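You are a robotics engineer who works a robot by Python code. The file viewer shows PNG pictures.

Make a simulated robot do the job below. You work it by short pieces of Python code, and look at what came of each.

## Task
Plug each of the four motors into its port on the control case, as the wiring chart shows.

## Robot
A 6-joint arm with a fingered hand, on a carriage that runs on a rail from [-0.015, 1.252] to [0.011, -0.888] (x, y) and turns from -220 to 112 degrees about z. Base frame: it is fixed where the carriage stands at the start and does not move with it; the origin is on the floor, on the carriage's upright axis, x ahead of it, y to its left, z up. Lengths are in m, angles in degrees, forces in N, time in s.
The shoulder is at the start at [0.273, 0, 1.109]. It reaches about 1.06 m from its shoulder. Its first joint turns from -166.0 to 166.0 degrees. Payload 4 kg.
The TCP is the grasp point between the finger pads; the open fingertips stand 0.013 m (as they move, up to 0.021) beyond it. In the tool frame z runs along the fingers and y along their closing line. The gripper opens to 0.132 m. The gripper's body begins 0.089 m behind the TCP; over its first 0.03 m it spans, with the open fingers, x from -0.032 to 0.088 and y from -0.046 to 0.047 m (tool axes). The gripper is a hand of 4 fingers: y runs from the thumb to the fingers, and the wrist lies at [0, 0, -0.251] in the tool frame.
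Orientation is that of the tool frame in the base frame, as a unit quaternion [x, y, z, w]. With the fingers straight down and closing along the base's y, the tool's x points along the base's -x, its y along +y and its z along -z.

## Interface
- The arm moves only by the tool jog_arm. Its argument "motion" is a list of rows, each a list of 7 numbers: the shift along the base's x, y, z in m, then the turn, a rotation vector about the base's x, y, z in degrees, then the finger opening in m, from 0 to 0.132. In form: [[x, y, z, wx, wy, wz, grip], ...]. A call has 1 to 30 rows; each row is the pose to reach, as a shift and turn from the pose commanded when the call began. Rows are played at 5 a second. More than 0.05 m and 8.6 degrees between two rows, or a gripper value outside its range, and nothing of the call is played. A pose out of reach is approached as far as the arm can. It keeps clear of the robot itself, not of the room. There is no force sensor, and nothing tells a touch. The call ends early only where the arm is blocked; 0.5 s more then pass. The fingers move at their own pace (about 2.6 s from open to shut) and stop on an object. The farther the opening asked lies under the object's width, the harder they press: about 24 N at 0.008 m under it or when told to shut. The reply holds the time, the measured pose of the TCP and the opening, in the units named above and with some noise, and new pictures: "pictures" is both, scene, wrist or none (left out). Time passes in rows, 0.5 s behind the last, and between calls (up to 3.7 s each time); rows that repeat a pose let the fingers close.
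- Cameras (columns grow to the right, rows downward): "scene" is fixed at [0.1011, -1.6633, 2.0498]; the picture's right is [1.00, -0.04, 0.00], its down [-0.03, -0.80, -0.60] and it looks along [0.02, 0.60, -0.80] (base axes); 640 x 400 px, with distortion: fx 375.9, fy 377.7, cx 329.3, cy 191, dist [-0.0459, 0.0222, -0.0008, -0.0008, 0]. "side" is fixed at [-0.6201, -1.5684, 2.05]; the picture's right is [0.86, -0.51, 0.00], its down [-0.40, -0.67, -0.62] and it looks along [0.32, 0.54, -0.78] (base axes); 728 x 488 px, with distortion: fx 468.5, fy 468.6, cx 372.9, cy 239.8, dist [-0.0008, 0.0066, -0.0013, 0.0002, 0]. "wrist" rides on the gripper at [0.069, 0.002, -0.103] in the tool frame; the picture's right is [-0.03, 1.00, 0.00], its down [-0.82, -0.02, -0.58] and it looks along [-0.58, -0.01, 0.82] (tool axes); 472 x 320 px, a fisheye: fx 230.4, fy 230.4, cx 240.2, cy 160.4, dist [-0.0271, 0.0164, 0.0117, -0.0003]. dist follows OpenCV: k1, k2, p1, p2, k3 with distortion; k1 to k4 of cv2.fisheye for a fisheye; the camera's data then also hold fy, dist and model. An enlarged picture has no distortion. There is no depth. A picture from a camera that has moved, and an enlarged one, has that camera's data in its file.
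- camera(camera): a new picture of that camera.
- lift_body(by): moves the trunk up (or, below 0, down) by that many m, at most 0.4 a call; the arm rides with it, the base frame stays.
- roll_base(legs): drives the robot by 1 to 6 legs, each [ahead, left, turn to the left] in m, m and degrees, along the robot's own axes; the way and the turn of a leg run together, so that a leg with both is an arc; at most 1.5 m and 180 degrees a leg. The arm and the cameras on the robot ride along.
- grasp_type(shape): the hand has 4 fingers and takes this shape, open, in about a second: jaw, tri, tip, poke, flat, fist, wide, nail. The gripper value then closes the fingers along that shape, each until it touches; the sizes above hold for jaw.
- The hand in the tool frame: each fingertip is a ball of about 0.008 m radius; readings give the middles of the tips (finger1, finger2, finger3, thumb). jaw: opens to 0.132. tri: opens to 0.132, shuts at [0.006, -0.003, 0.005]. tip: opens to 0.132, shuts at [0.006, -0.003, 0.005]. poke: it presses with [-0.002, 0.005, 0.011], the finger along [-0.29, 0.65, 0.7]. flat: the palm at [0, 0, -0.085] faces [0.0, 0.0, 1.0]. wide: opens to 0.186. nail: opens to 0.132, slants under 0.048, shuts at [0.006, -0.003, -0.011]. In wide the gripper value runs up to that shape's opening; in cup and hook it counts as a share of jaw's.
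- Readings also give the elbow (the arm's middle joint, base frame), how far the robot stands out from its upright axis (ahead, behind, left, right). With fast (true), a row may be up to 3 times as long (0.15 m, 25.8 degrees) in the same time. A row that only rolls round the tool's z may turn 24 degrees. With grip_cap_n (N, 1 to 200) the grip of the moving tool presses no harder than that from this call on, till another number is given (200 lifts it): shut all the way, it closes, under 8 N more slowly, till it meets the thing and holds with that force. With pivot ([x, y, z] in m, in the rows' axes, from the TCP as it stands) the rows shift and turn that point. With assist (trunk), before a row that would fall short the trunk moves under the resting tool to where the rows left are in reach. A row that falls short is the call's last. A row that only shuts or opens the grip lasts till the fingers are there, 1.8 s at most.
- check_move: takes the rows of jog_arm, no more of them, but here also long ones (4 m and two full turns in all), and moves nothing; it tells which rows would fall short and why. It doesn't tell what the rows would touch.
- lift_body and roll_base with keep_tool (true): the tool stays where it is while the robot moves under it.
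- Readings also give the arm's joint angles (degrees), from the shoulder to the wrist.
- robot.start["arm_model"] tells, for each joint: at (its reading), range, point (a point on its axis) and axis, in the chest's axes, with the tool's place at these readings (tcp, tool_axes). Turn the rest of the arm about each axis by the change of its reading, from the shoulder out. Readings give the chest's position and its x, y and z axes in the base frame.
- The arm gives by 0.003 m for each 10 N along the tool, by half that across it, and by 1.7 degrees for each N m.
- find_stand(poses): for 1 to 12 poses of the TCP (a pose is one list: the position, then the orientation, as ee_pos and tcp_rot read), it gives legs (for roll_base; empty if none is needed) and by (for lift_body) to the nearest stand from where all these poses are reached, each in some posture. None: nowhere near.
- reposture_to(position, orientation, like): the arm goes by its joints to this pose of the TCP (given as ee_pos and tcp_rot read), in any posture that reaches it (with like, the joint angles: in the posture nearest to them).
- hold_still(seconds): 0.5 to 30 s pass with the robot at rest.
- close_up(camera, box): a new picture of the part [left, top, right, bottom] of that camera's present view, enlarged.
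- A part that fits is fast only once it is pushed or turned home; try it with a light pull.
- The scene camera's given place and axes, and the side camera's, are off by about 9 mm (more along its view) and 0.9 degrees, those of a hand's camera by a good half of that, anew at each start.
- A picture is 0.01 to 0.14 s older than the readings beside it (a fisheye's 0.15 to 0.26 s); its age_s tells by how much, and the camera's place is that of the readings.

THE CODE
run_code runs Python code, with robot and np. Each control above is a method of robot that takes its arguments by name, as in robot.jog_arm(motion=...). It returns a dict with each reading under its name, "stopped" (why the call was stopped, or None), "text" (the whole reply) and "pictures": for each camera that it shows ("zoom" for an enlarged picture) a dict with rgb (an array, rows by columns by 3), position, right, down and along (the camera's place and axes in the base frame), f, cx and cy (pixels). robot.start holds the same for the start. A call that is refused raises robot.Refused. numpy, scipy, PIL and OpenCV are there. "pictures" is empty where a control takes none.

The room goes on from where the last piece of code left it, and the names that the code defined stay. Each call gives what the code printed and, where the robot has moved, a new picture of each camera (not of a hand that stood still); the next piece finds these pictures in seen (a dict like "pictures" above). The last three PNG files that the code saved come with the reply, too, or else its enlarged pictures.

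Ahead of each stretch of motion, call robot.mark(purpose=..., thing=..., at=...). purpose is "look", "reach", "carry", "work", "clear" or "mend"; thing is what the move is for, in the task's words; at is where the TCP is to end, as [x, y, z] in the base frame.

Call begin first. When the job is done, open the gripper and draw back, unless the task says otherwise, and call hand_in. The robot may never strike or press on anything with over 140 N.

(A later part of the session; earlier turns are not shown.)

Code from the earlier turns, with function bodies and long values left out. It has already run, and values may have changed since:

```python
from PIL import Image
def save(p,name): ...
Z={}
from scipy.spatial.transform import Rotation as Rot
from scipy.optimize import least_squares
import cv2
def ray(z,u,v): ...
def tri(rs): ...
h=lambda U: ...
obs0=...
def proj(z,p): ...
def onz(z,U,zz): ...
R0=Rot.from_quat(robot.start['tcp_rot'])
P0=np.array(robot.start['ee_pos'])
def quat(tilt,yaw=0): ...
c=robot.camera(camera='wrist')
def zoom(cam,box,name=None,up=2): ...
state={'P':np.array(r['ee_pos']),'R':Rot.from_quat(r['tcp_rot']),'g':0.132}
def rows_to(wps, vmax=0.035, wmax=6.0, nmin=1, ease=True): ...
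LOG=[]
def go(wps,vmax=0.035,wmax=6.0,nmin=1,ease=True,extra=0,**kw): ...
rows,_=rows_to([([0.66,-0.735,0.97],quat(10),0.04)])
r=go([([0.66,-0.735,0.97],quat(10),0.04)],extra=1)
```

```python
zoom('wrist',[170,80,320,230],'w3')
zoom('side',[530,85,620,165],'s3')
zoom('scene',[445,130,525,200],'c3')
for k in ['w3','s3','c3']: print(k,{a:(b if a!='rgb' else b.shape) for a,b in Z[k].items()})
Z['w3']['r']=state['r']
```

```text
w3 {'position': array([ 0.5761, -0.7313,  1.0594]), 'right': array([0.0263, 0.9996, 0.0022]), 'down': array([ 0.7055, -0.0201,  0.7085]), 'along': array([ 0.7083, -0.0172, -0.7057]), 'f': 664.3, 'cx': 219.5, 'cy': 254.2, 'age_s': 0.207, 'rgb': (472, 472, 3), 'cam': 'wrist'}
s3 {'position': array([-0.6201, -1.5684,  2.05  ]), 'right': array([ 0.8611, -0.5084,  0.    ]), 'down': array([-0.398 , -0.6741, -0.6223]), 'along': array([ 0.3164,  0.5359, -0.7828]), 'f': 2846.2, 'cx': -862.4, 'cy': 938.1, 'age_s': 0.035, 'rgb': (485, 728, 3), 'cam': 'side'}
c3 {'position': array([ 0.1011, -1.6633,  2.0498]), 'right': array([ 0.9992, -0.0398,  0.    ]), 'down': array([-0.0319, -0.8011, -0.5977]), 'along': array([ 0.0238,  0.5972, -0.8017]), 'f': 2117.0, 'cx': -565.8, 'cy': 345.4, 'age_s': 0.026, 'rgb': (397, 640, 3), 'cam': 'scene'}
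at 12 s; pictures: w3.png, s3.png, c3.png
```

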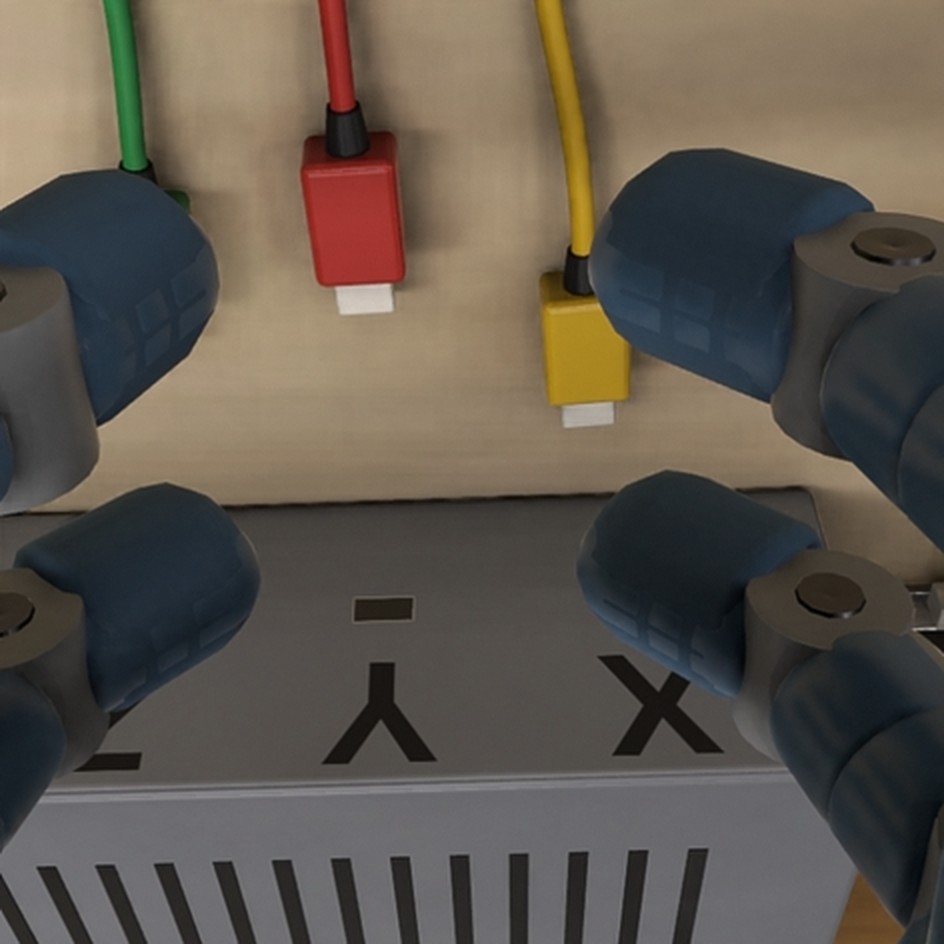

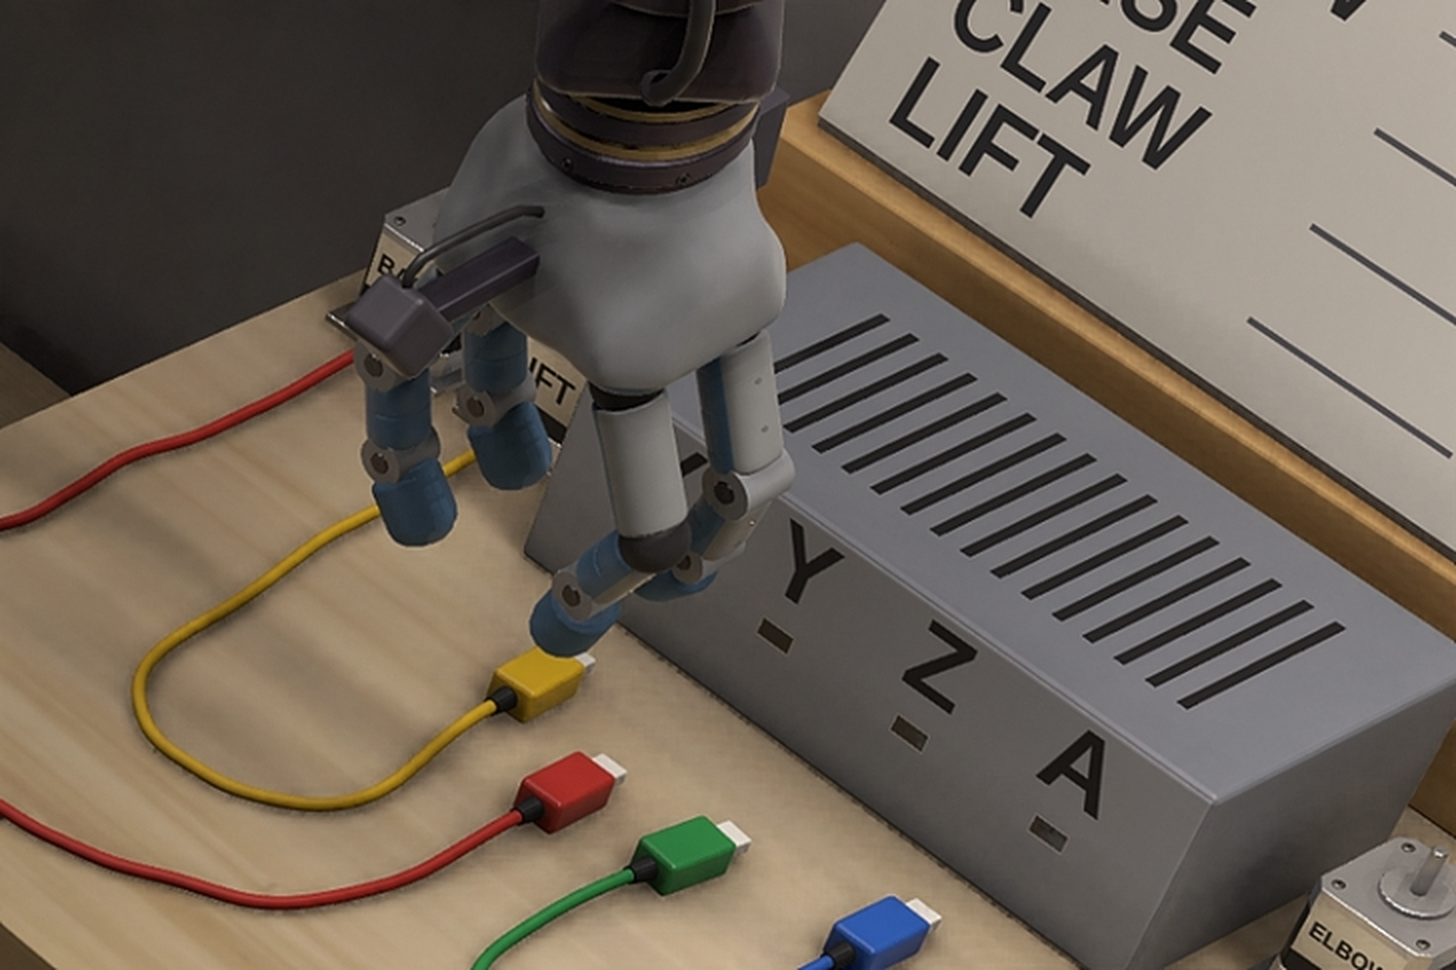

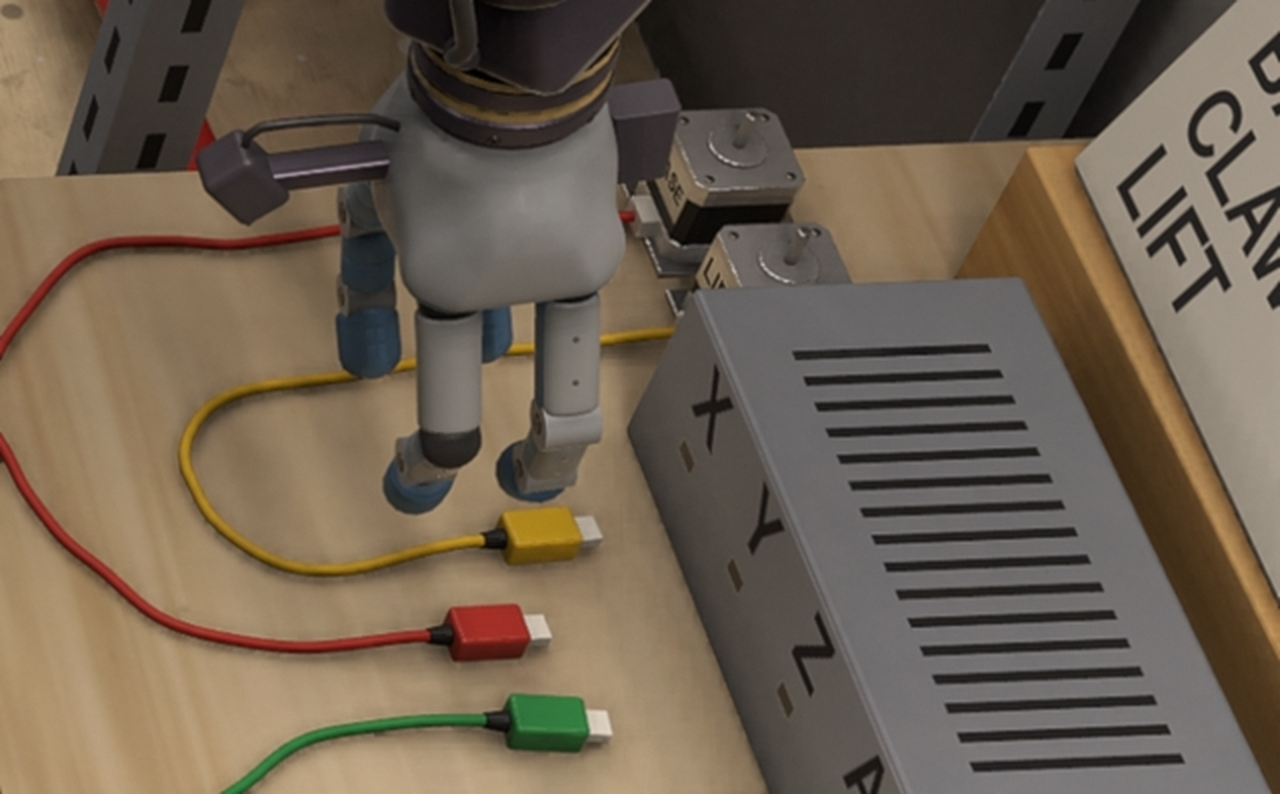

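```python
def projN(z,P):
    d=np.asarray(P)-z['position']; w=d@z['along']
    return np.stack([z['cx']+z['f']*(d@z['right'])/w,z['cy']+z['f']*(d@z['down'])/w],-1)
def rectify(z,O,ex,ey,w,hh,res):
    X,Y=np.meshgrid(np.arange(int(w/res))*res,np.arange(int(hh/res))*res)
    P=np.array(O)+X[...,None]*np.array(ex)+Y[...,None]*np.array(ey)
    uv=projN(z,P).astype(np.float32)
    return cv2.remap(z['rgb'],uv[...,0],uv[...,1],cv2.INTER_CUBIC,borderValue=(255,0,255))
# nominal camera in the tool frame
def camR(z): 
    M=np.array([z['right'],z['down'],z['along']]).T
    return Rot.from_matrix(M)
for k,rr in [('w3',state['r'])]:
    Rt=Rot.from_quat(rr['tcp_rot']); print(Rt.inv().apply(Z[k]['position']-np.array(rr['ee_pos'])), (Rt.inv()*camR(Z[k])).as_matrix().T.round(4))
Rt=Rot.from_quat(robot.start['tcp_rot']); print(Rt.inv().apply(Z['wrist1']['position']-np.array(robot.start['ee_pos'])), (Rt.inv()*camR(Z['wrist1'])).as_matrix().T.round(4))
ims=[]
for k in ['wrist1','w2','w3']:
    ims.append(rectify(Z[k],[0.797,-0.64,0.925],[0,-1,0],[0,0,-1],0.27,0.1,0.00025))
Image.fromarray(np.vstack(ims)).save('rect.png')
im=cv2.resize(Z['w3']['rgb'],None,fx=2,fy=2,interpolation=cv2.INTER_CUBIC)
rr=state['r'];Rt=Rot.from_quat(rr['tcp_rot'])
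for t in rr['fingertips']:
    p=np.array(rr['ee_pos'])+Rt.apply(t);u=proj(Z['w3'],p)*2+.5; d=(p-Z['w3']['position'])@Z['w3']['along']
    cv2.circle(im,(int(u[0]),int(u[1])),int(2*0.008*Z['w3']['f']/d),(255,255,0),1)
Image.fromarray(im).save('ov.png')
zs=robot.start['pictures']['wrist']
im=cv2.resize(zs['rgb'],None,fx=3,fy=3,interpolation=cv2.INTER_CUBIC)
def projF(z,P):
    d=np.atleast_2d(P)-z['position']; c=np.stack([d@z['right'],d@z['down'],d@z['along']],-1)
    rr=np.hypot(c[:,0],c[:,1]); th=np.arctan2(rr,c[:,2]);k=z['dist']
    td=th*(1+k[0]*th**2+k[1]*th**4+k[2]*th**6+k[3]*th**8)
    return np.stack([z['cx']+z['f']*td*c[:,0]/rr,z['cy']+z['f']*td*c[:,1]/rr],-1)
for t in robot.start['fingertips']:
    p=P0+R0.apply(t);u=projF(zs,p)[0]*3+1; d=np.linalg.norm(p-zs['position'])
    cv2.circle(im,(int(u[0]),int(u[1])),int(3*0.008*230/d),(255,255,0),1)
Image.fromarray(im).save('ov2.png')
```

```text
[ 0.06762957  0.00225356 -0.10312329] [[-2.450e-02  9.997e-01  2.000e-04]
 [-8.165e-01 -1.990e-02 -5.770e-01]
 [-5.769e-01 -1.430e-02  8.167e-01]]
[ 0.0697  0.0018 -0.1038] [[-2.450e-02  9.997e-01  3.000e-04]
 [-8.161e-01 -1.980e-02 -5.776e-01]
 [-5.774e-01 -1.440e-02  8.163e-01]]
at 12 s; pictures: rect.png, ov.png, ov2.png
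```

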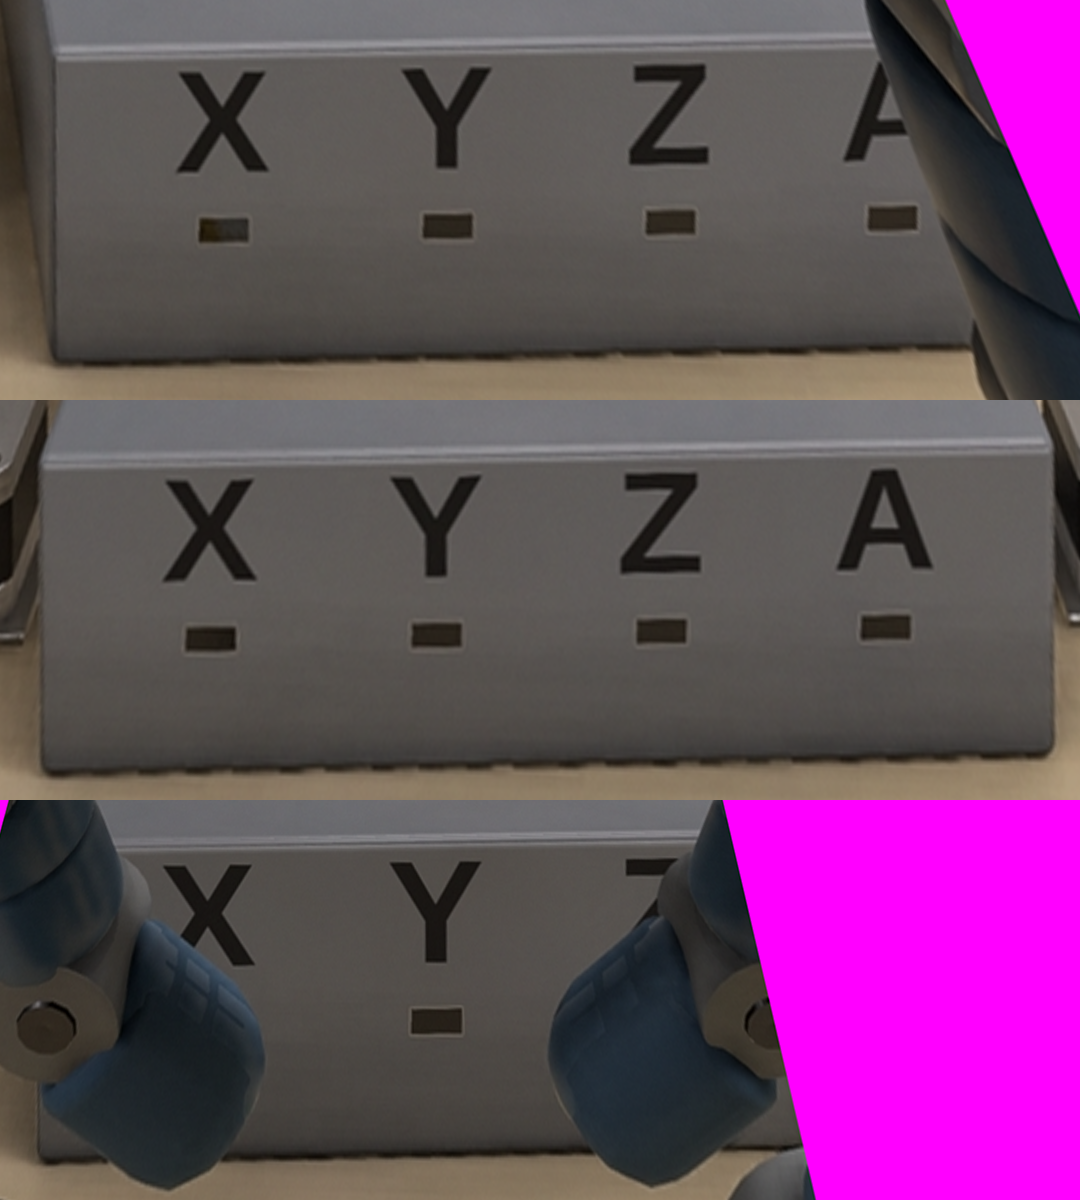

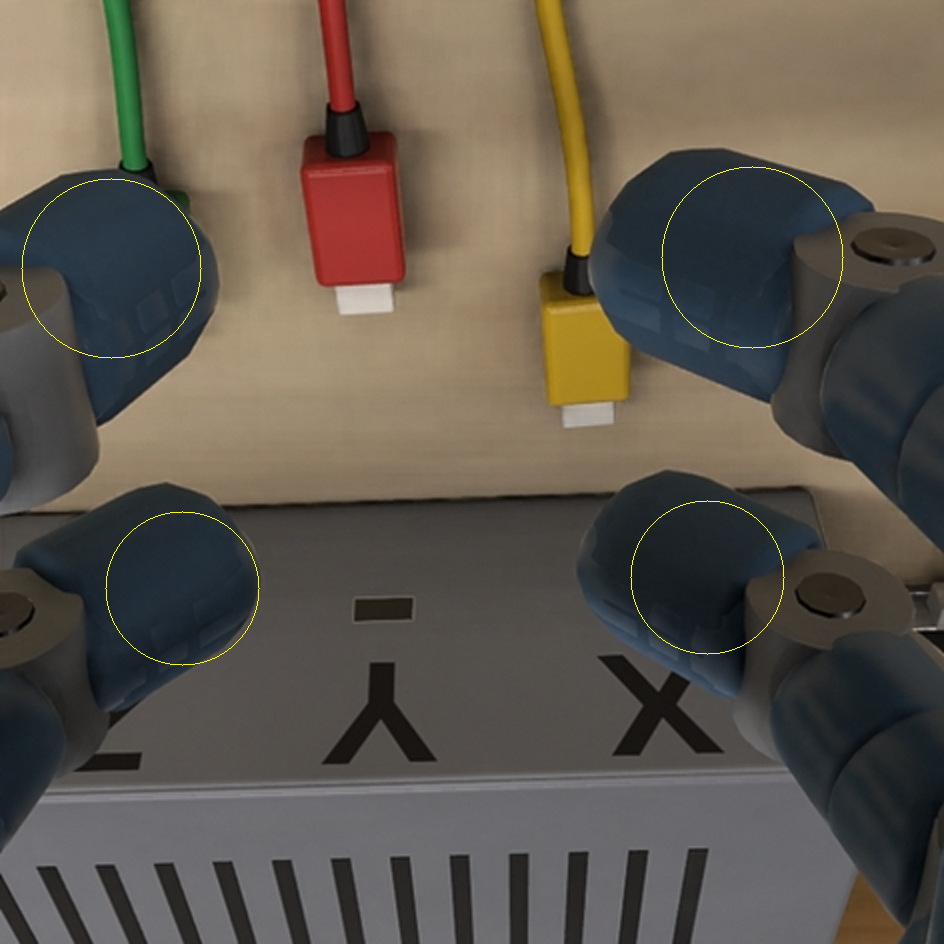

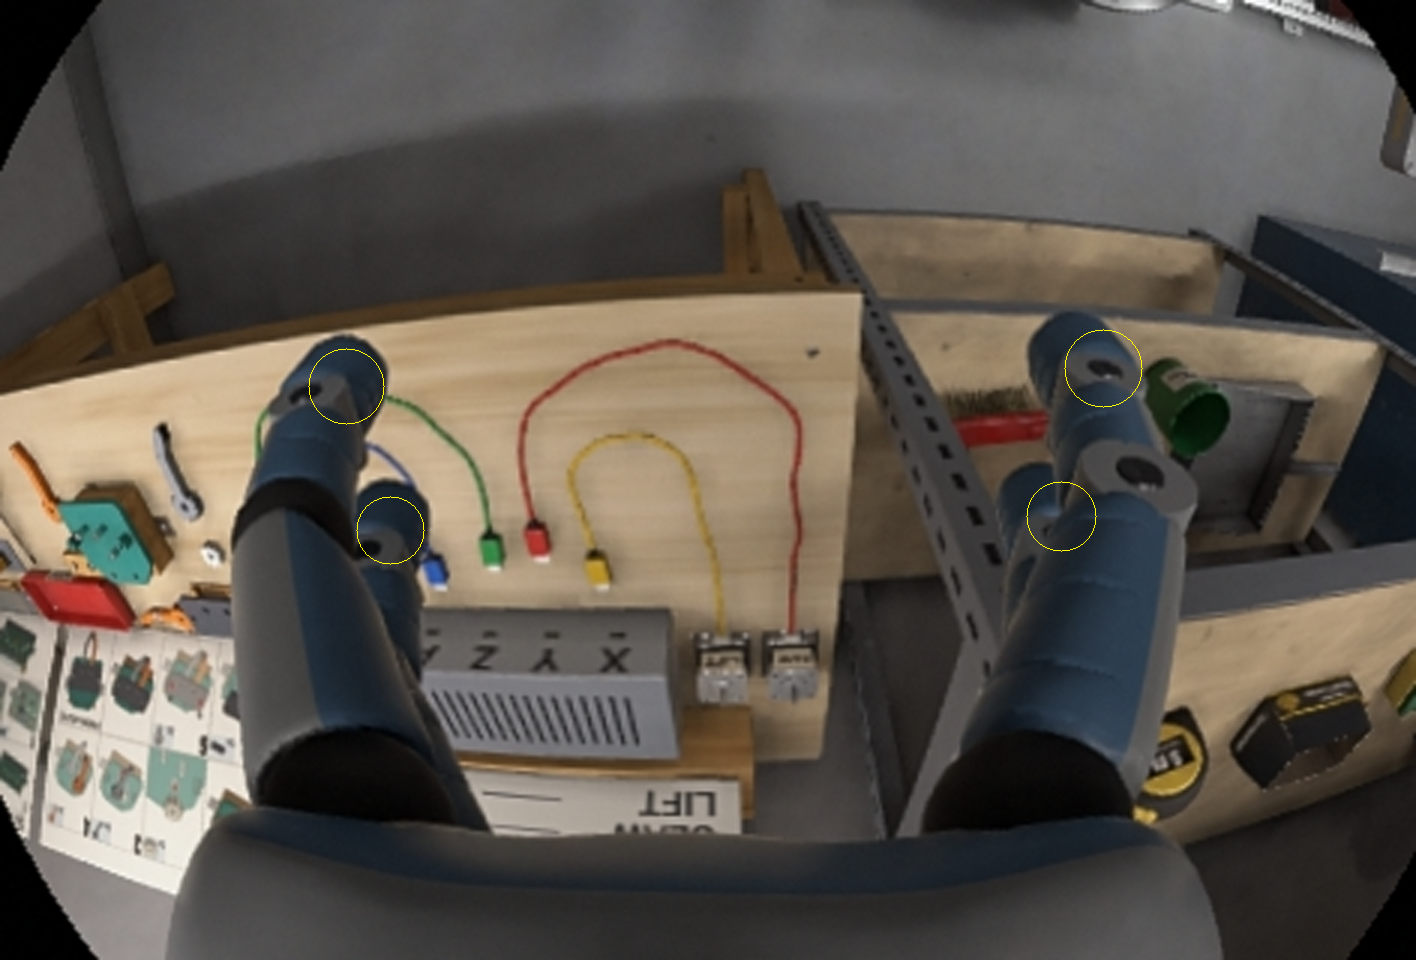

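```python
for i in range(4):
    p=robot.camera(camera='wrist')['pictures']['wrist']; print(p['position'],p['right'],p['along'],p['age_s'])
print(seen['wrist']['position'])
def gray(im): return cv2.cvtColor(im,cv2.COLOR_RGB2GRAY).astype(np.float32)
def blob(z,c,ex,ey,w,hh,res=0.0001,minfrac=0.03):
    ex=np.array(ex,float);ey=np.array(ey,float)
    O=np.array(c)-ex*w/2-ey*hh/2
    im=rectify(z,O,ex,ey,w,hh,res)
    if ((im[...,0]>250)&(im[...,1]<5)).any(): return None,im
    g=cv2.GaussianBlur(gray(im),(0,0),1.5)
    bg=np.percentile(g,85); lo=np.percentile(g,2); th=(bg+lo)/2
    m=(g<th).astype(np.uint8)
    n,lab,st,cen=cv2.connectedComponentsWithStats(m)
    best=None
    for i in range(1,n):
        x,y,ww,h2,a=st[i]
        if x==0 or y==0 or x+ww==m.shape[1] or y+h2==m.shape[0] or a<minfrac*m.size: continue
        d=np.linalg.norm(cen[i]-np.array(m.shape[::-1])/2)
        if best is None or d<best[0]: best=(d,i)
    if best is None: return None,im
    i=best[1]
    P=O+cen[i][0]*res*ex+cen[i][1]*res*ey
    return (proj(z,P),st[i][4]*res*res*1e6,st[i][2]*res,st[i][3]*res),im
# manual picks (2x pictures)
obs={k:dict(v) for k,v in obs0.items() if k in 'XYZA'}
obs['X'].update(w2=(724,442),c3=(686,456)); obs['Y'].update(w2=(548,448.5),w3=(383,609),s3=(776,636),c3=(735,576))
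obs['Z'].update(w2=(374,454.5),s3=(909,733),c3=(785,700)); obs['A'].update(w2=(201,460.5),s3=(1048,835))
obs['s0f']=dict(side1=(584,104),scene1=(620,129),wrist1=(718,724),w2=(767,611),w3=(699,849),c3=(794,355))
obs['s0b']=dict(side1=(771,17),scene1=(815,121),wrist1=(745,873),w2=(752,746),s3=(885,317),c3=(990,348))
obs['s15f']=dict(side1=(1123,482),scene1=(797,539),w2=(172,630),s3=(1184,706))
obs['s15b']=dict(side1=(1315,385),scene1=(1007,530),w2=(199,763),s3=(1340,625))
for k in ['ytip','rtip','gtip','btip','yneck','rneck','gneck','bneck']: obs[k]=dict(obs0[k])
obs['ytip'].update(w2=(684,323),w3=(589,427));obs['rtip'].update(w2=(544,254),w3=(366,313));obs['gtip'].update(w2=(404,283));obs['btip'].update(w2=(231,341))
obs['yneck'].update(w2=(681,219),w3=(582,252));obs['rneck'].update(w2=(541,143),w3=(343,106));obs['gneck'].update(w2=(413,174),w3=(135,165));obs['bneck'].update(w2=(220,239))
for k in Z:
    if 'cam' not in Z[k]: Z[k]['cam']='side' if k.startswith('side') else 'scene' if k.startswith('scene') else 'wrist'
OBS={k:{c:np.array(h(u)) for c,u in v.items()} for k,v in obs.items()}
SIG={k:{c:(0.6 if k in 'XYZA' or k[0]=='s' else 1.0) for c in v} for k,v in obs.items()}
def corr(z,d,e=None):
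    # d: 3 shift (camera axes), 3 turn (camera axes); e: per-view shift and turn in base axes
    M=camR(z); z2=dict(z)
    pos=z['position']+M.apply(d[:3]); M2=M*Rot.from_rotvec(d[3:6])
    if e is not None:
        pos=pos+e[:3]; M2=Rot.from_rotvec(e[3:])*M2
    m=M2.as_matrix(); z2.update(position=pos,right=m[:,0],down=m[:,1],along=m[:,2]); return z2
def BA(OBS,SIG,sp=0.0005,sr=0.05,extra=None,verbose=True):
    names=list(OBS); views=sorted({c for v in OBS.values() for c in v}); wv=[v for v in views if Z[v]['cam']=='wrist']
    X0=np.array([tri([ray(Z[c],*u) for c,u in OBS[k].items()])[0] for k in names])
    def unpack(x):
        D={'wrist':x[:6],'side':x[6:12],'scene':x[12:18]}
        E={v:x[18+6*i:24+6*i] for i,v in enumerate(wv)}
        return D,E,dict(zip(names,x[18+6*len(wv):].reshape(-1,3)))
    def f(x):
        D,E,X=unpack(x); res=[]
        for v in views:
            zc=corr(Z[v],D[Z[v]['cam']],E.get(v)); ks=[k for k in names if v in OBS[k]]
            res.append(((projN(zc,np.array([X[k] for k in ks]))-np.array([OBS[k][v] for k in ks]))/np.array([SIG[k][v] for k in ks])[:,None]).ravel())
        res+= [D['wrist'][:3]/0.003,D['wrist'][3:]/np.radians(0.4)]
        for c in ('side','scene'): res+=[D[c][:3]/0.007,D[c][3:]/np.radians(0.6)]
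        for v in wv: res+=[E[v][:3]/sp,E[v][3:]/np.radians(sr)]
        res.append(np.array([X['X'][2]-X['A'][2],X['Y'][2]-X['Z'][2],X['X'][2]-X['Y'][2]])/0.0001)
        if extra: res.append(extra(D,E,X))
        return np.concatenate(res)
    x0=np.r_[np.zeros(18+6*len(wv)),X0.ravel()]
    s=least_squares(f,x0,x_scale=1e-3,loss='soft_l1',f_scale=2)
    D,E,X=unpack(s.x); C=np.linalg.inv(s.jac.T@s.jac); sd=np.sqrt(np.diag(C))
    if verbose:
        print('cost',2*s.cost,len(s.fun)-len(s.x))
        for i,c in enumerate(D): print(c,(D[c][:3]*1e3).round(1),np.degrees(D[c][3:]).round(2),'sd',(sd[6*i:6*i+3]*1e3).round(1),np.degrees(sd[6*i+3:6*i+6]).round(2))
        for v in E: print(v,(E[v][:3]*1e3).round(2),np.degrees(E[v][3:]).round(3))
        for i,k in enumerate(names): print(k,X[k].round(4),(sd[18+6*len(wv)+3*i:][:3]*1e3).round(1))
    return D,E,X
D,E,X=BA(OBS,SIG)
```

```text
[ 0.5761 -0.7313  1.0594] [0.0263 0.9996 0.0022] [ 0.7083 -0.0172 -0.7057] 0.207
[ 0.5761 -0.7313  1.0594] [0.0263 0.9996 0.0022] [ 0.7083 -0.0172 -0.7057] 0.207
[ 0.5761 -0.7313  1.0594] [0.0263 0.9996 0.0022] [ 0.7083 -0.0172 -0.7057] 0.207
[ 0.5761 -0.7313  1.0594] [0.0263 0.9996 0.0022] [ 0.7083 -0.0172 -0.7057] 0.207
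[ 0.5761 -0.7313  1.0594]
cost 30.540750398977693 115
wrist [-0.1 -0.3 -0.5] [-0.27  0.2   0.14] sd [2.8 2.6 2.8] [0.17 0.12 0.16]
side [-1.2 -0.2 -0.3] [-0.12  0.11  0.42] sd [5.3 5.2 4.9] [0.15 0.18 0.19]
scene [1.3 1.  1.9] [ 0.45 -0.33 -0.16] sd [5.2 5.2 4.6] [0.18 0.21 0.21]
w2 [0.18 0.15 0.16] [ 0.017 -0.034 -0.003]
w3 [ 0.02 -0.13 -0.07] [-0.005  0.005 -0.003]
wrist1 [-0.2  -0.02 -0.08] [-0.008  0.024  0.006]
X [ 0.7902 -0.6926  0.876 ] [3.2 3.  3. ]
Y [ 0.7912 -0.748   0.876 ] [3.2 3.  3. ]
Z [ 0.7918 -0.8031  0.8761] [3.2 3.  3. ]
A [ 0.7926 -0.8584  0.876 ] [3.3 2.9 3. ]
s0f [ 0.8157 -0.6845  0.9205] [3.2 3.  3. ]
s0b [ 0.886  -0.6837  0.9209] [3.3 3.1 3. ]
s15f [ 0.8183 -0.8656  0.9204] [3.3 3.  3. ]
s15b [ 0.8887 -0.8647  0.9208] [3.4 3.  3. ]
ytip [ 0.7628 -0.7038  0.8511] [3.3 3.  3.1]
rtip [ 0.732  -0.7484  0.8509] [3.2 3.  3.1]
gtip [ 0.7418 -0.7916  0.8512] [3.3 3.  3.1]
btip [ 0.7652 -0.8479  0.8511] [3.3 2.9 3.1]
yneck [ 0.7207 -0.7069  0.849 ] [3.2 3.  3.1]
rneck [ 0.6896 -0.7498  0.849 ] [3.2 2.9 3.1]
gneck [ 0.7002 -0.788   0.8485] [3.2 2.9 3. ]
bneck [ 0.7234 -0.8477  0.8487] [3.3 2.9 3.1]
at 12 s; pictures: none, as the robot has not moved
```

```python
CT=np.array([0.069,0.002,-0.103]); MT=Rot.from_matrix(np.array([[-0.0245,0.9997,0.0002],[-0.8163,-0.0199,-0.5773],[-0.5772,-0.0143,0.8165]]).T)
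def tcp_of(z):
    Rt=camR(z)*MT.inv(); return z['position']-Rt.apply(CT),Rt
print(tcp_of(Z['w3'])[0],state['r']['ee_pos'],state['P']); print(tcp_of(Z['wrist1'])[0],P0); print(tcp_of(Z['w2'])[0])
Pt,Rt=tcp_of(Z['w3'])
tips3=Pt+Rt.apply(np.array(state['r']['fingertips']))
out=[]
for k,sc in [('s3',8),('c3',8)]:
    zc=corr(Z[k],D[Z[k]['cam']]); u=projN(zc,tips3); c=u.mean(0); x0,y0=int(c[0]-75),int(c[1]-70)
    im=cv2.resize(Z[k]['rgb'][y0:y0+130,x0:x0+150],None,fx=5,fy=5,interpolation=cv2.INTER_CUBIC)
    for p,uu in zip(tips3,u):
        d=(p-zc['position'])@zc['along']; q=(uu-[x0,y0]+.5)*5-.5
        for rad in (0.008,0.011): cv2.circle(im,(int(round(q[0])),int(round(q[1]))),int(round(5*rad*zc['f']/d)),(255,255,0),1)
    out.append(im)
Image.fromarray(np.hstack(out)).save('ov.png')
out=[]
for k in ['sideH','sceneH']:
    Pt0,Rt0=tcp_of(Z['wrist1']); tips=Pt0+Rt0.apply(np.array(robot.start['fingertips']))
    zc=corr(Z[k],D[Z[k]['cam']]); u=projN(zc,tips); c=u.mean(0); x0,y0=int(c[0]-125),int(c[1]-105)
    im=cv2.resize(Z[k]['rgb'][y0:y0+190,x0:x0+250],None,fx=3,fy=3,interpolation=cv2.INTER_CUBIC)
    for p,uu in zip(tips,u):
        d=(p-zc['position'])@zc['along']; q=(uu-[x0,y0]+.5)*3-.5
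        for rad in (0.008,0.011): cv2.circle(im,(int(round(q[0])),int(round(q[1]))),int(round(3*rad*zc['f']/d)),(255,255,0),1)
    out.append(im)
Image.fromarray(np.hstack(out)).save('ov2.png')
zoom('wrist',[205,85,285,165],'w3b')
```

```text
[ 0.66169687 -0.73365102  0.96972476] [0.6604, -0.7339, 0.9694] [ 0.66  -0.735  0.97 ]
[ 0.44373404 -0.60281187  1.14382304] [ 0.4444 -0.6026  1.143 ]
[ 0.4444769  -0.78236405  1.14406591]
at 12 s; pictures: ov.png, ov2.png, w3b.png
```

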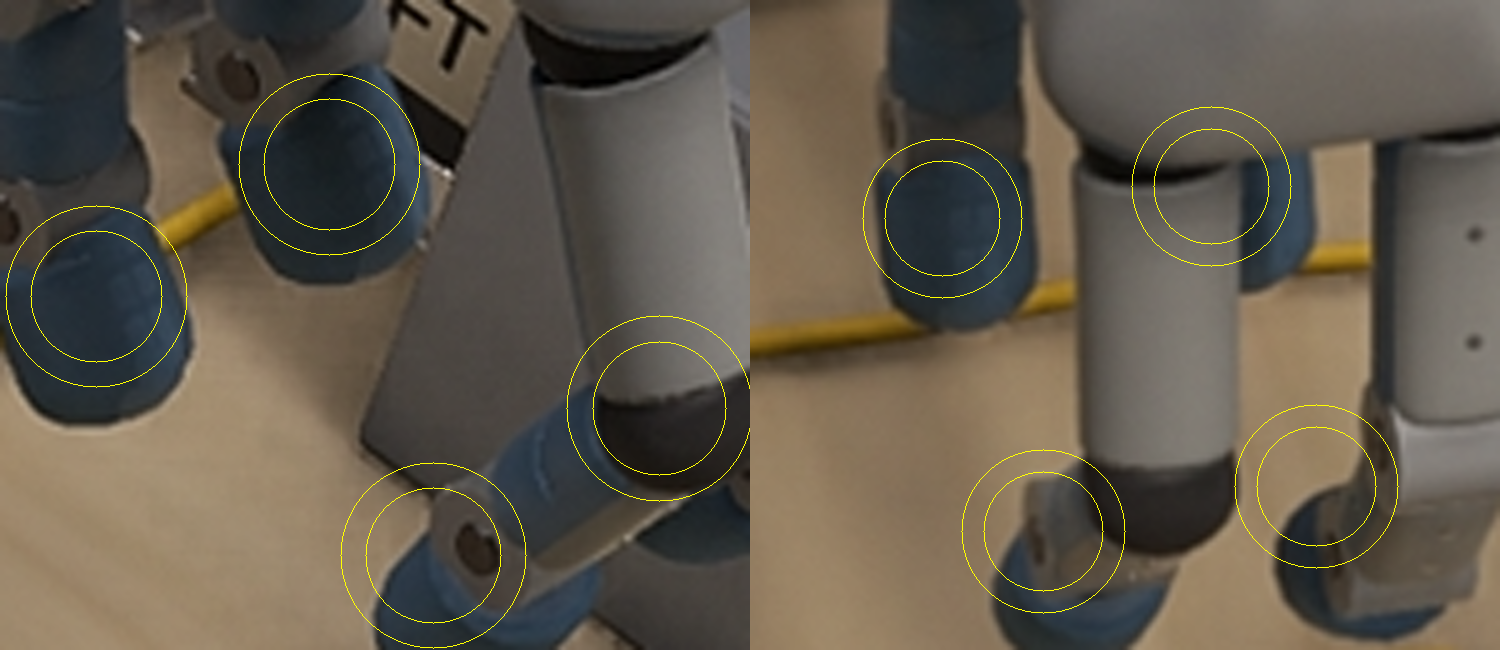

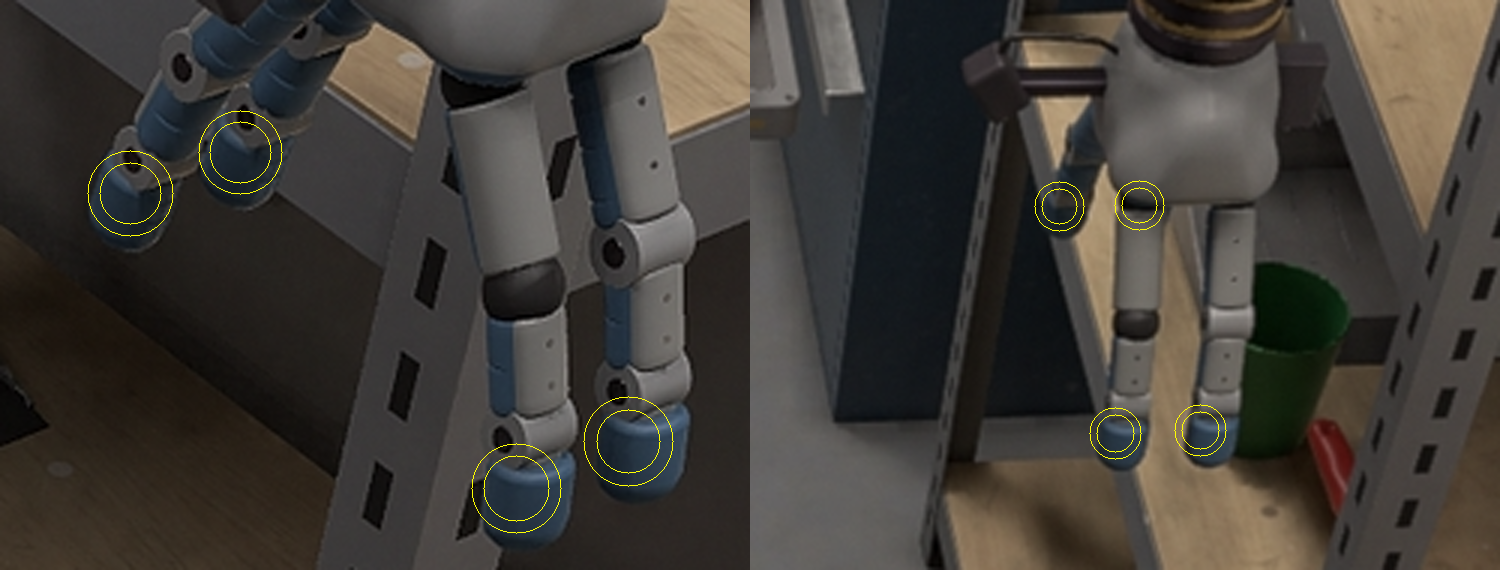

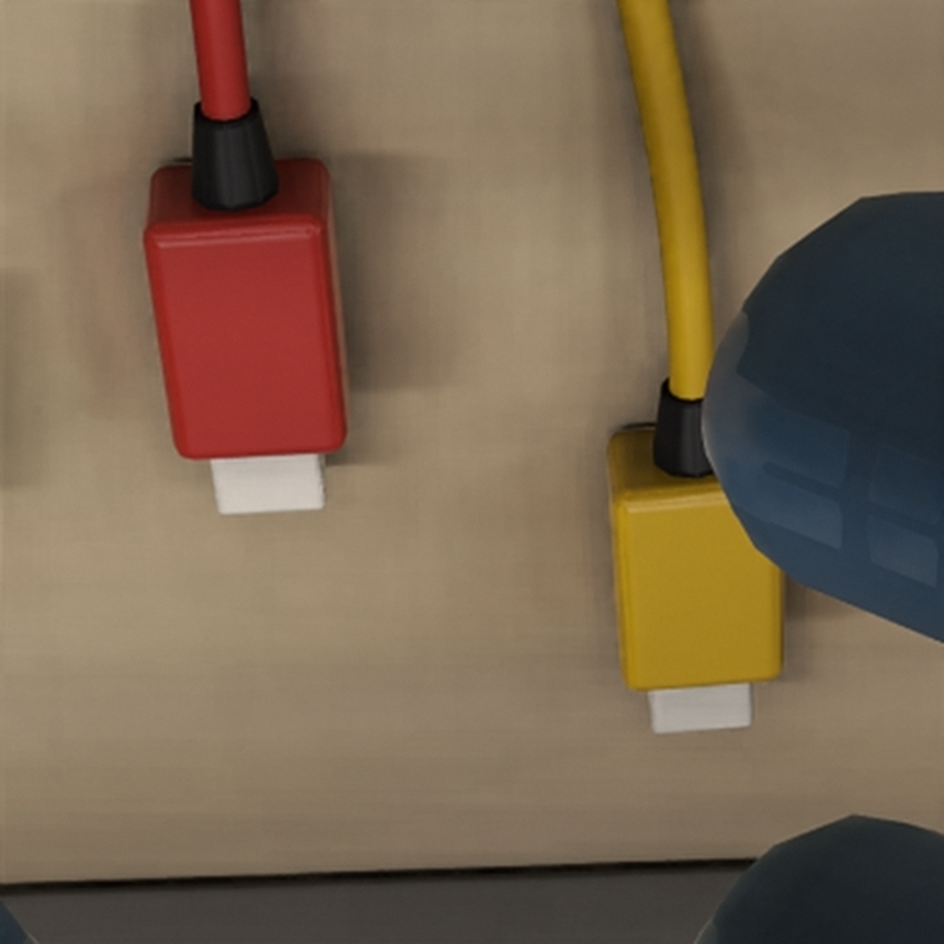

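```python
def tipmask(z):
    im=cv2.GaussianBlur(z['rgb'].astype(np.float32),(0,0),0.6)
    return (im[...,2]-im[...,0])/(im.sum(-1)+30)
# outline points of the end caps, 2x picture coordinates; finger index
caps={'w3':{0:[(715,149),(670,153),(620,190),(597,230),(589,265),(595,295),(612,323)],
            1:[(668,471),(645,476),(618,492),(590,530),(577,565),(583,597)],
            2:[(165,484),(205,492),(245,530),(261,575),(252,608)],
            3:[(115,170),(160,187),(200,230),(219,275),(212,310)]},
      's3':{0:[(384,524),(395,540),(415,547),(437,542),(452,528),(457,512)],
            1:[(480,470),(492,485),(512,490),(535,485),(548,472),(551,455)],
            3:[(532,612),(530,630),(540,648),(562,656),(585,652)]},
      'c3':{0:[(338,355),(346,370),(368,377),(388,371),(399,353)],
            1:[(490,362),(503,356),(511,338)],
            3:[(388,468),(384,485),(393,503),(414,513)],
            2:[(506,448),(497,468),(503,487),(520,498)]},
      'sideH':{0:[(438,690),(445,708),(466,715),(484,707)],1:[(514,665),(522,681),(542,687),(558,678)],
               3:[(700,890),(706,906),(728,914),(750,907),(758,890)],2:[(777,858),(783,875),(805,882),(827,874),(834,855)]},
      'sceneH':{0:[(428,432),(433,444),(443,447),(454,440)],3:[(465,585),(470,596),(481,601),(493,596),(498,584)],2:[(524,582),(529,594),(541,599),(553,593),(558,582)]}}
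tipsW={'w3':tips3,'s3':tips3,'c3':tips3,'sideH':tips,'sceneH':tips}
ims=[]
for k in ['s3','c3','sideH','sceneH']:
    im=cv2.resize(Z[k]['rgb'],None,fx=4,fy=4,interpolation=cv2.INTER_CUBIC)
    pts=np.array([p for v in caps[k].values() for p in v])*2
    for p in pts: cv2.circle(im,(int(p[0]),int(p[1])),2,(255,0,0),-1)
    c=(pts.min(0)+pts.max(0))//2
    ims.append(im[c[1]-300:c[1]+300,c[0]-420:c[0]+420])
Image.fromarray(np.vstack([np.hstack(ims[:2]),np.hstack(ims[2:])])).save('ov.png')
for rho in (0.009,0.010,0.0105,0.011):
    def extra(D,E,X):
        res=[]
        for k in caps:
            zc=corr(Z[k],D[Z[k]['cam']])
            for i,pts in caps[k].items():
                for U in pts:
                    o,d=ray(zc,*h(U)); res.append((np.linalg.norm(np.cross(tipsW[k][i]-o,d))-rho)/0.0012)
        return np.array(res)
    D2,E2,X2=BA(OBS,SIG,extra=extra,verbose=False)
    print(rho,'rms',np.sqrt((extra(D2,E2,X2)**2).mean())*1.2,'cam tool shift',(MT.apply(D2['wrist'][:3])*1e3).round(1),np.degrees(D2['wrist'][3:]).round(2),X2['Y'].round(4),X2['yneck'].round(4))
```

```text
0.009 rms 1.0791147805937538 cam tool shift [ 2.8  2.7 -8.8] [-0.18  0.17  0.27] [ 0.7857 -0.7454  0.8859] [ 0.7161 -0.7044  0.8588]
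0.01 rms 0.9809689392168548 cam tool shift [ 2.6  2.6 -6.5] [-0.23  0.19  0.26] [ 0.7865 -0.7454  0.8838] [ 0.7168 -0.7044  0.8567]
0.0105 rms 1.0877884143037169 cam tool shift [ 2.4  2.5 -5.2] [-0.26  0.2   0.24] [ 0.7869 -0.7454  0.8826] [ 0.7172 -0.7044  0.8555]
0.011 rms 1.247128610952958 cam tool shift [ 2.4  2.4 -3.9] [-0.29  0.21  0.22] [ 0.7874 -0.7454  0.8814] [ 0.7176 -0.7044  0.8543]
at 12 s; pictures: ov.png
```

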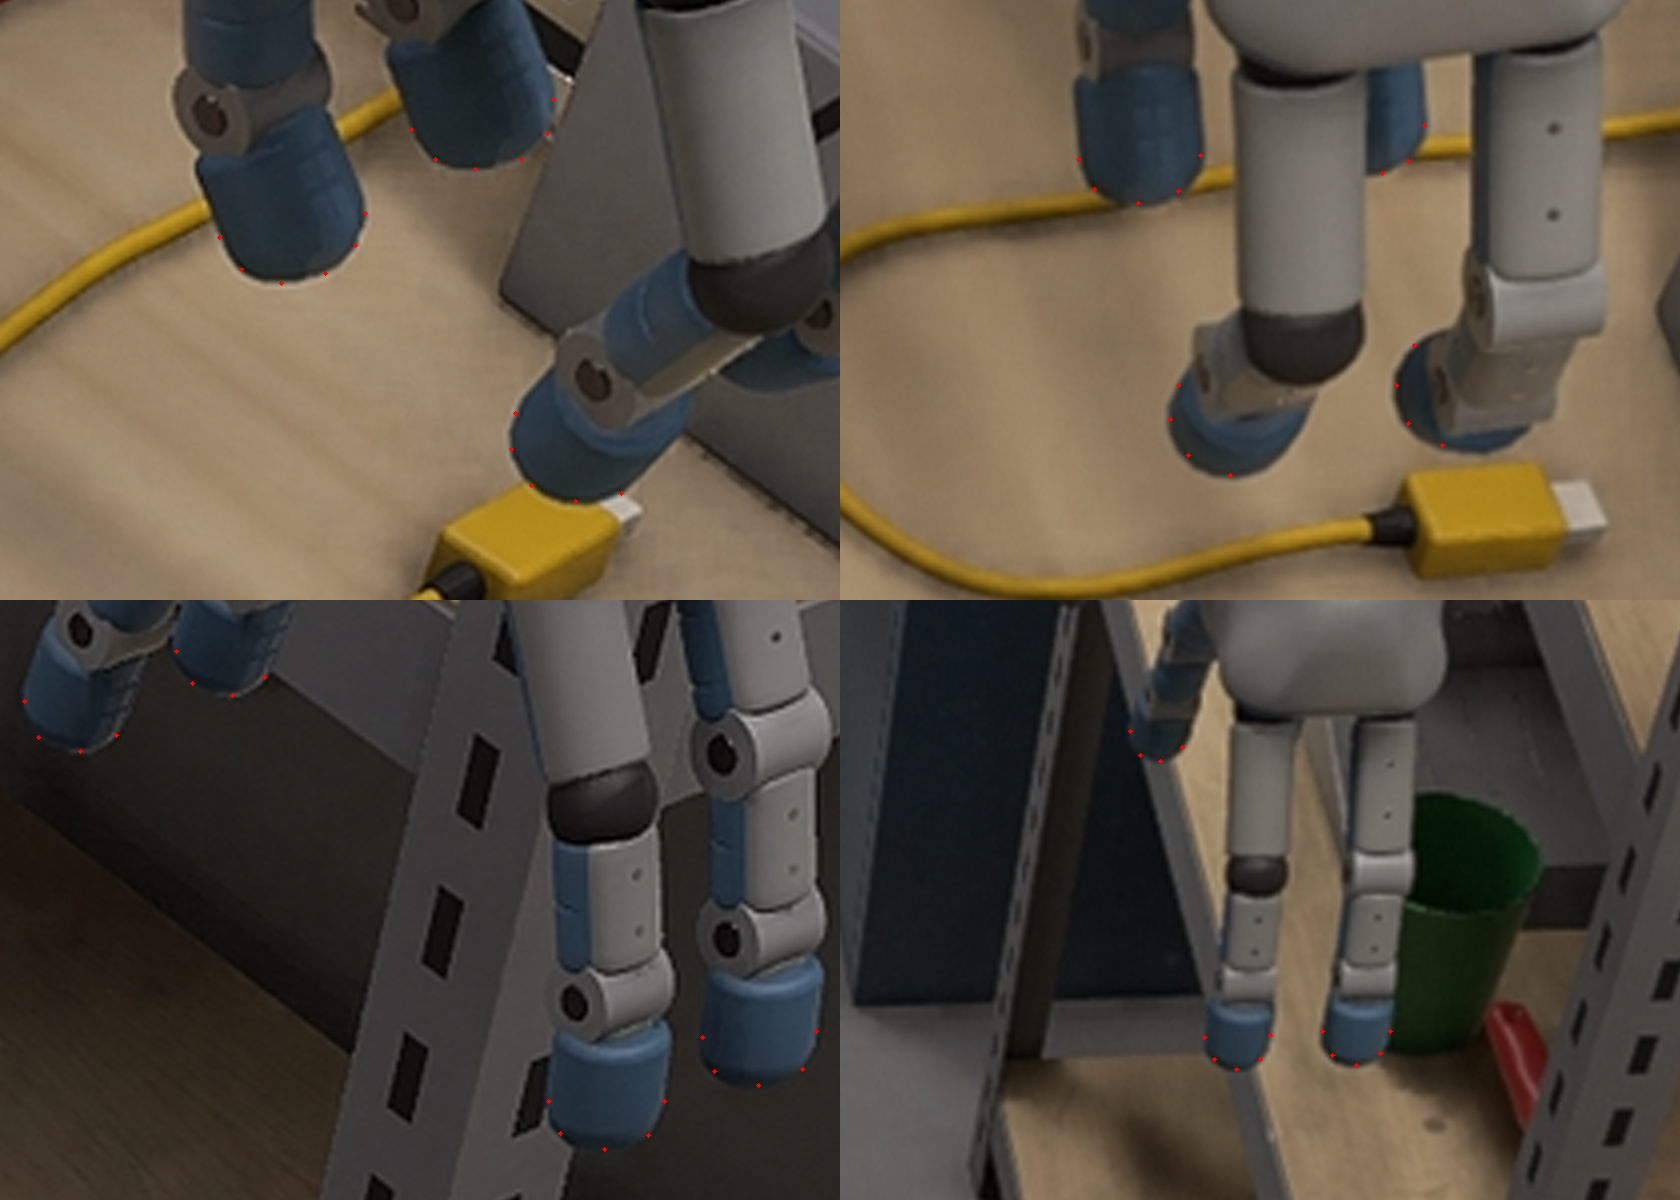

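```python
rho=0.010
D,E,X=BA(OBS,SIG,extra=extra,verbose=False)
def cz(k):
    z=Z[k] if isinstance(k,str) else k
    return corr(z,D[z['cam']])
from scipy.ndimage import map_coordinates, gaussian_filter
DIM=dict(L=0.026,W=0.019,H=0.015,rb=0.0015,TL=0.009,TW=0.012,TH=0.0048)
# plug frame: origin at the middle of the body's front face, x forward, z up
def boxes(d): return [(np.array([-d['L']/2,0,0]),np.array([d['L'],d['W'],d['H']])/2,d['rb']),(np.array([d['TL']/2-0.001,0,0]),np.array([d['TL']+0.002,d['TW'],d['TH']])/2,0.0003)]
def hit_box(o,dirs,c,hs):
    t1=(c-hs-o)/dirs;t2=(c+hs-o)/dirs
    tn=np.minimum(t1,t2).max(-1);tf=np.maximum(t1,t2).min(-1)
    return np.where(tn<tf,tn,np.inf)
def sil_point(o,d,spec):
    bi,ax,s1,s2,t=spec
    c,hs,rb=boxes(d)[bi]; a1,a2=[a for a in range(3) if a!=ax]
    p=c.copy(); p[ax]+=t*(hs[ax]-rb); p[a1]+=s1*(hs[a1]-rb); p[a2]+=s2*(hs[a2]-rb)
    e=np.zeros(3);e[ax]=1
    n=np.cross(e,p-o);n/=np.linalg.norm(n)
    if n[a1]*s1+n[a2]*s2<0:n=-n
    return p+n*rb,n,e
def sil_specs(o,d,occl=None,ns=9):
    out=[];B=boxes(d)
    for bi,(c,hs,rb) in enumerate(B):
        for ax in range(3):
            a1,a2=[a for a in range(3) if a!=ax]
            for s1 in(-1,1):
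                for s2 in(-1,1):
                    f1=(o[a1]-c[a1])*s1>hs[a1]-rb; f2=(o[a2]-c[a2])*s2>hs[a2]-rb
                    if f1==f2: continue
                    for t in np.linspace(-.85,.85,ns if hs[ax]>0.004 else 3):
                        spec=(bi,ax,s1,s2,t);p,n,e=sil_point(o,d,spec)
                        if bi==1 and p[0]<0.001: continue
                        dist=np.linalg.norm(p-o);dr=(p-o)/dist
                        if bi==1 and hit_box(o,dr,B[0][0],B[0][1]+0.0006)<dist: continue
                        if bi==0 and hit_box(o,dr,np.array([-d['L']-0.03,0,0]),np.array([0.03,0.005,0.005]))<dist: continue
                        if bi==0 and hit_box(o,dr,B[1][0]+[0.001,0,0],B[1][1]+[-0.001,0.0005,0.0005])<dist-0.001: continue
                        if occl is not None and occl(p,bi): continue
                        out.append(spec)
    return out
def find_edges(zc,p,R,d,rng,fingers=None):
    o=R.inv().apply(zc['position']-p)
    def occl(q,bi):
        if fingers is None: return False
        Q=p+R.apply(q);dr=Q-zc['position'];dist=np.linalg.norm(dr);dr/=dist
        v=fingers-zc['position'];al=v@dr
        return bool(((np.linalg.norm(v-al[:,None]*dr,axis=1)<0.0125)&(al<dist+0.004)).any())
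    im=gaussian_filter(zc['rgb'].astype(np.float32),(0.7,0.7,0)); out=[]
    for sp in sil_specs(o,d,occl):
        q,n,e=sil_point(o,d,sp); Q=p+R.apply(q); u=proj(zc,Q)
        tv=proj(zc,Q+R.apply(e)*1e-3)-u; tv/=np.linalg.norm(tv); nv=np.array([-tv[1],tv[0]])
        if nv@(proj(zc,Q+R.apply(n)*1e-3)-u)<0: nv=-nv
        mmpx=((Q-zc['position'])@zc['along'])/zc['f']; rr=max(rng/mmpx,1.6)
        s=np.arange(-rr-1,rr+1.01,0.25)
        pts=u+s[:,None,None]*nv+np.array([-1,0,1])[None,:,None]*tv
        if pts.min()<1 or pts[...,0].max()>im.shape[1]-2 or pts[...,1].max()>im.shape[0]-2: continue
        prof=np.stack([map_coordinates(im[...,c],[pts[...,1],pts[...,0]],order=1).mean(1) for c in range(3)],-1)
        if sp[0]==0:
            ch=prof/(prof.sum(-1,keepdims=True)+15)*300; g=np.linalg.norm(np.gradient(ch,axis=0),axis=1)*0.7+0.3*np.linalg.norm(np.gradient(prof,axis=0),axis=1)
        else: g=np.linalg.norm(np.gradient(prof,axis=0),axis=1)
        g=gaussian_filter(g,2); i=4+np.argmax(g[4:-4])
        if i<=4 or i>=len(g)-5 or g[i]<0.6: continue
        off=0.5*(g[i-1]-g[i+1])/(g[i-1]-2*g[i]+g[i+1])
        out.append((sp,u+(s[i]+off*0.25)*nv,nv))
    return out
def fit_plug(views,p,R,free=(),flat=False,prior=None,fingers=None,rngs=(0.002,0.001,0.0006),d=None,name=None,sig=None):
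    d=dict(d or DIM); p=np.array(p,float)
    for rng in rngs:
        ed=[find_edges(zc,p,R,d,rng,fingers) for zc in views]
        def un(x):
            dd=dict(d)
            for i,k in enumerate(free): dd[k]=d[k]+x[6+i]
            return p+x[:3],Rot.from_rotvec(x[3:6]*50)*R,dd
        def f(x):
            pp,RR,dd=un(x);res=[]
            for vi,(zc,es) in enumerate(zip(views,ed)):
                if not es: continue
                o=RR.inv().apply(zc['position']-pp)
                Q=pp+RR.apply(np.array([sil_point(o,dd,e[0])[0] for e in es]))
                res.append(((projN(zc,Q)-np.array([e[1] for e in es]))*np.array([e[2] for e in es])).sum(1)/(sig[vi] if sig else 0.6))
            if flat: res.append(RR.apply([0,0,1])[:2]/0.002)
            if prior: res.append(prior(pp,RR))
            res.append(x[6:]/0.002)
            return np.concatenate(res)
        s=least_squares(f,np.zeros(6+len(free)),x_scale=1e-3,loss='soft_l1',diff_step=None)
        p,R,d=un(s.x)
    sd=np.sqrt(np.diag(np.linalg.pinv(s.jac.T@s.jac)))
    print('fit p',p.round(4),'rpy',R.as_euler('xyz',degrees=True).round(2),'n',[len(e) for e in ed],'rms',np.sqrt((s.fun**2).mean()).round(2),'sd mm',(sd[:3]*1e3).round(2),'deg',np.degrees(sd[3:6]*50).round(2),{k:round(d[k]*1e3,2) for k in free})
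    if name:
        ims=[]
        for zc,es in zip(views,ed):
            c=proj(zc,p+R.apply([-0.009,0,0])); half=0.03*zc['f']/((p-zc['position'])@zc['along']); sc=300/half
            A=np.array([[sc,0,300-sc*c[0]],[0,sc,300-sc*c[1]]]); im=cv2.warpAffine(zc['rgb'],A,(600,600),flags=cv2.INTER_CUBIC)
            o=R.inv().apply(zc['position']-p)
            for e in es:
                q=A@np.r_[proj(zc,p+R.apply(sil_point(o,d,e[0])[0])),1]; cv2.circle(im,(int(round(q[0])),int(round(q[1]))),2,(0,255,255),-1)
                q=A@np.r_[e[1],1]; cv2.circle(im,(int(round(q[0])),int(round(q[1]))),1,(255,0,255),-1)
            ims.append(im)
        while len(ims)%3 and len(ims)>3: ims.append(np.zeros_like(ims[0]))
        Image.fromarray(np.vstack([np.hstack(ims[i:i+3]) for i in range(0,len(ims),3)])).save(name+'.png')
    return p,R,d
def init_plug(c):
    a=X[c+'tip']-X[c+'neck'];yaw=np.arctan2(a[1],a[0]);R=Rot.from_euler('z',yaw)
    return X[c+'tip']-R.apply([DIM['TL'],0,DIM['TH']/2]),R
p,R=init_plug('r')
pr,Rr,dd=fit_plug([cz(k) for k in ['w3b','w2','wrist1','side1','scene1','c3']],p,R,free=('L','W','H','TL','TW','TH'),flat=True,name='fit',rngs=(0.002,0.0012,0.0008))
```

```text
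fit p [ 0.7185 -0.7459  0.8564] rpy [-0.07  0.01  1.82] n [63, 46, 52, 55, 56, 56] rms 0.93 sd mm [0.07 0.03 0.08] deg [0.14 0.11 0.12] {'L': np.float64(25.01), 'W': np.float64(15.96), 'H': np.float64(12.72), 'TL': np.float64(9.01), 'TW': np.float64(10.17), 'TH': np.float64(5.01)}
at 12 s; pictures: fit.png
```

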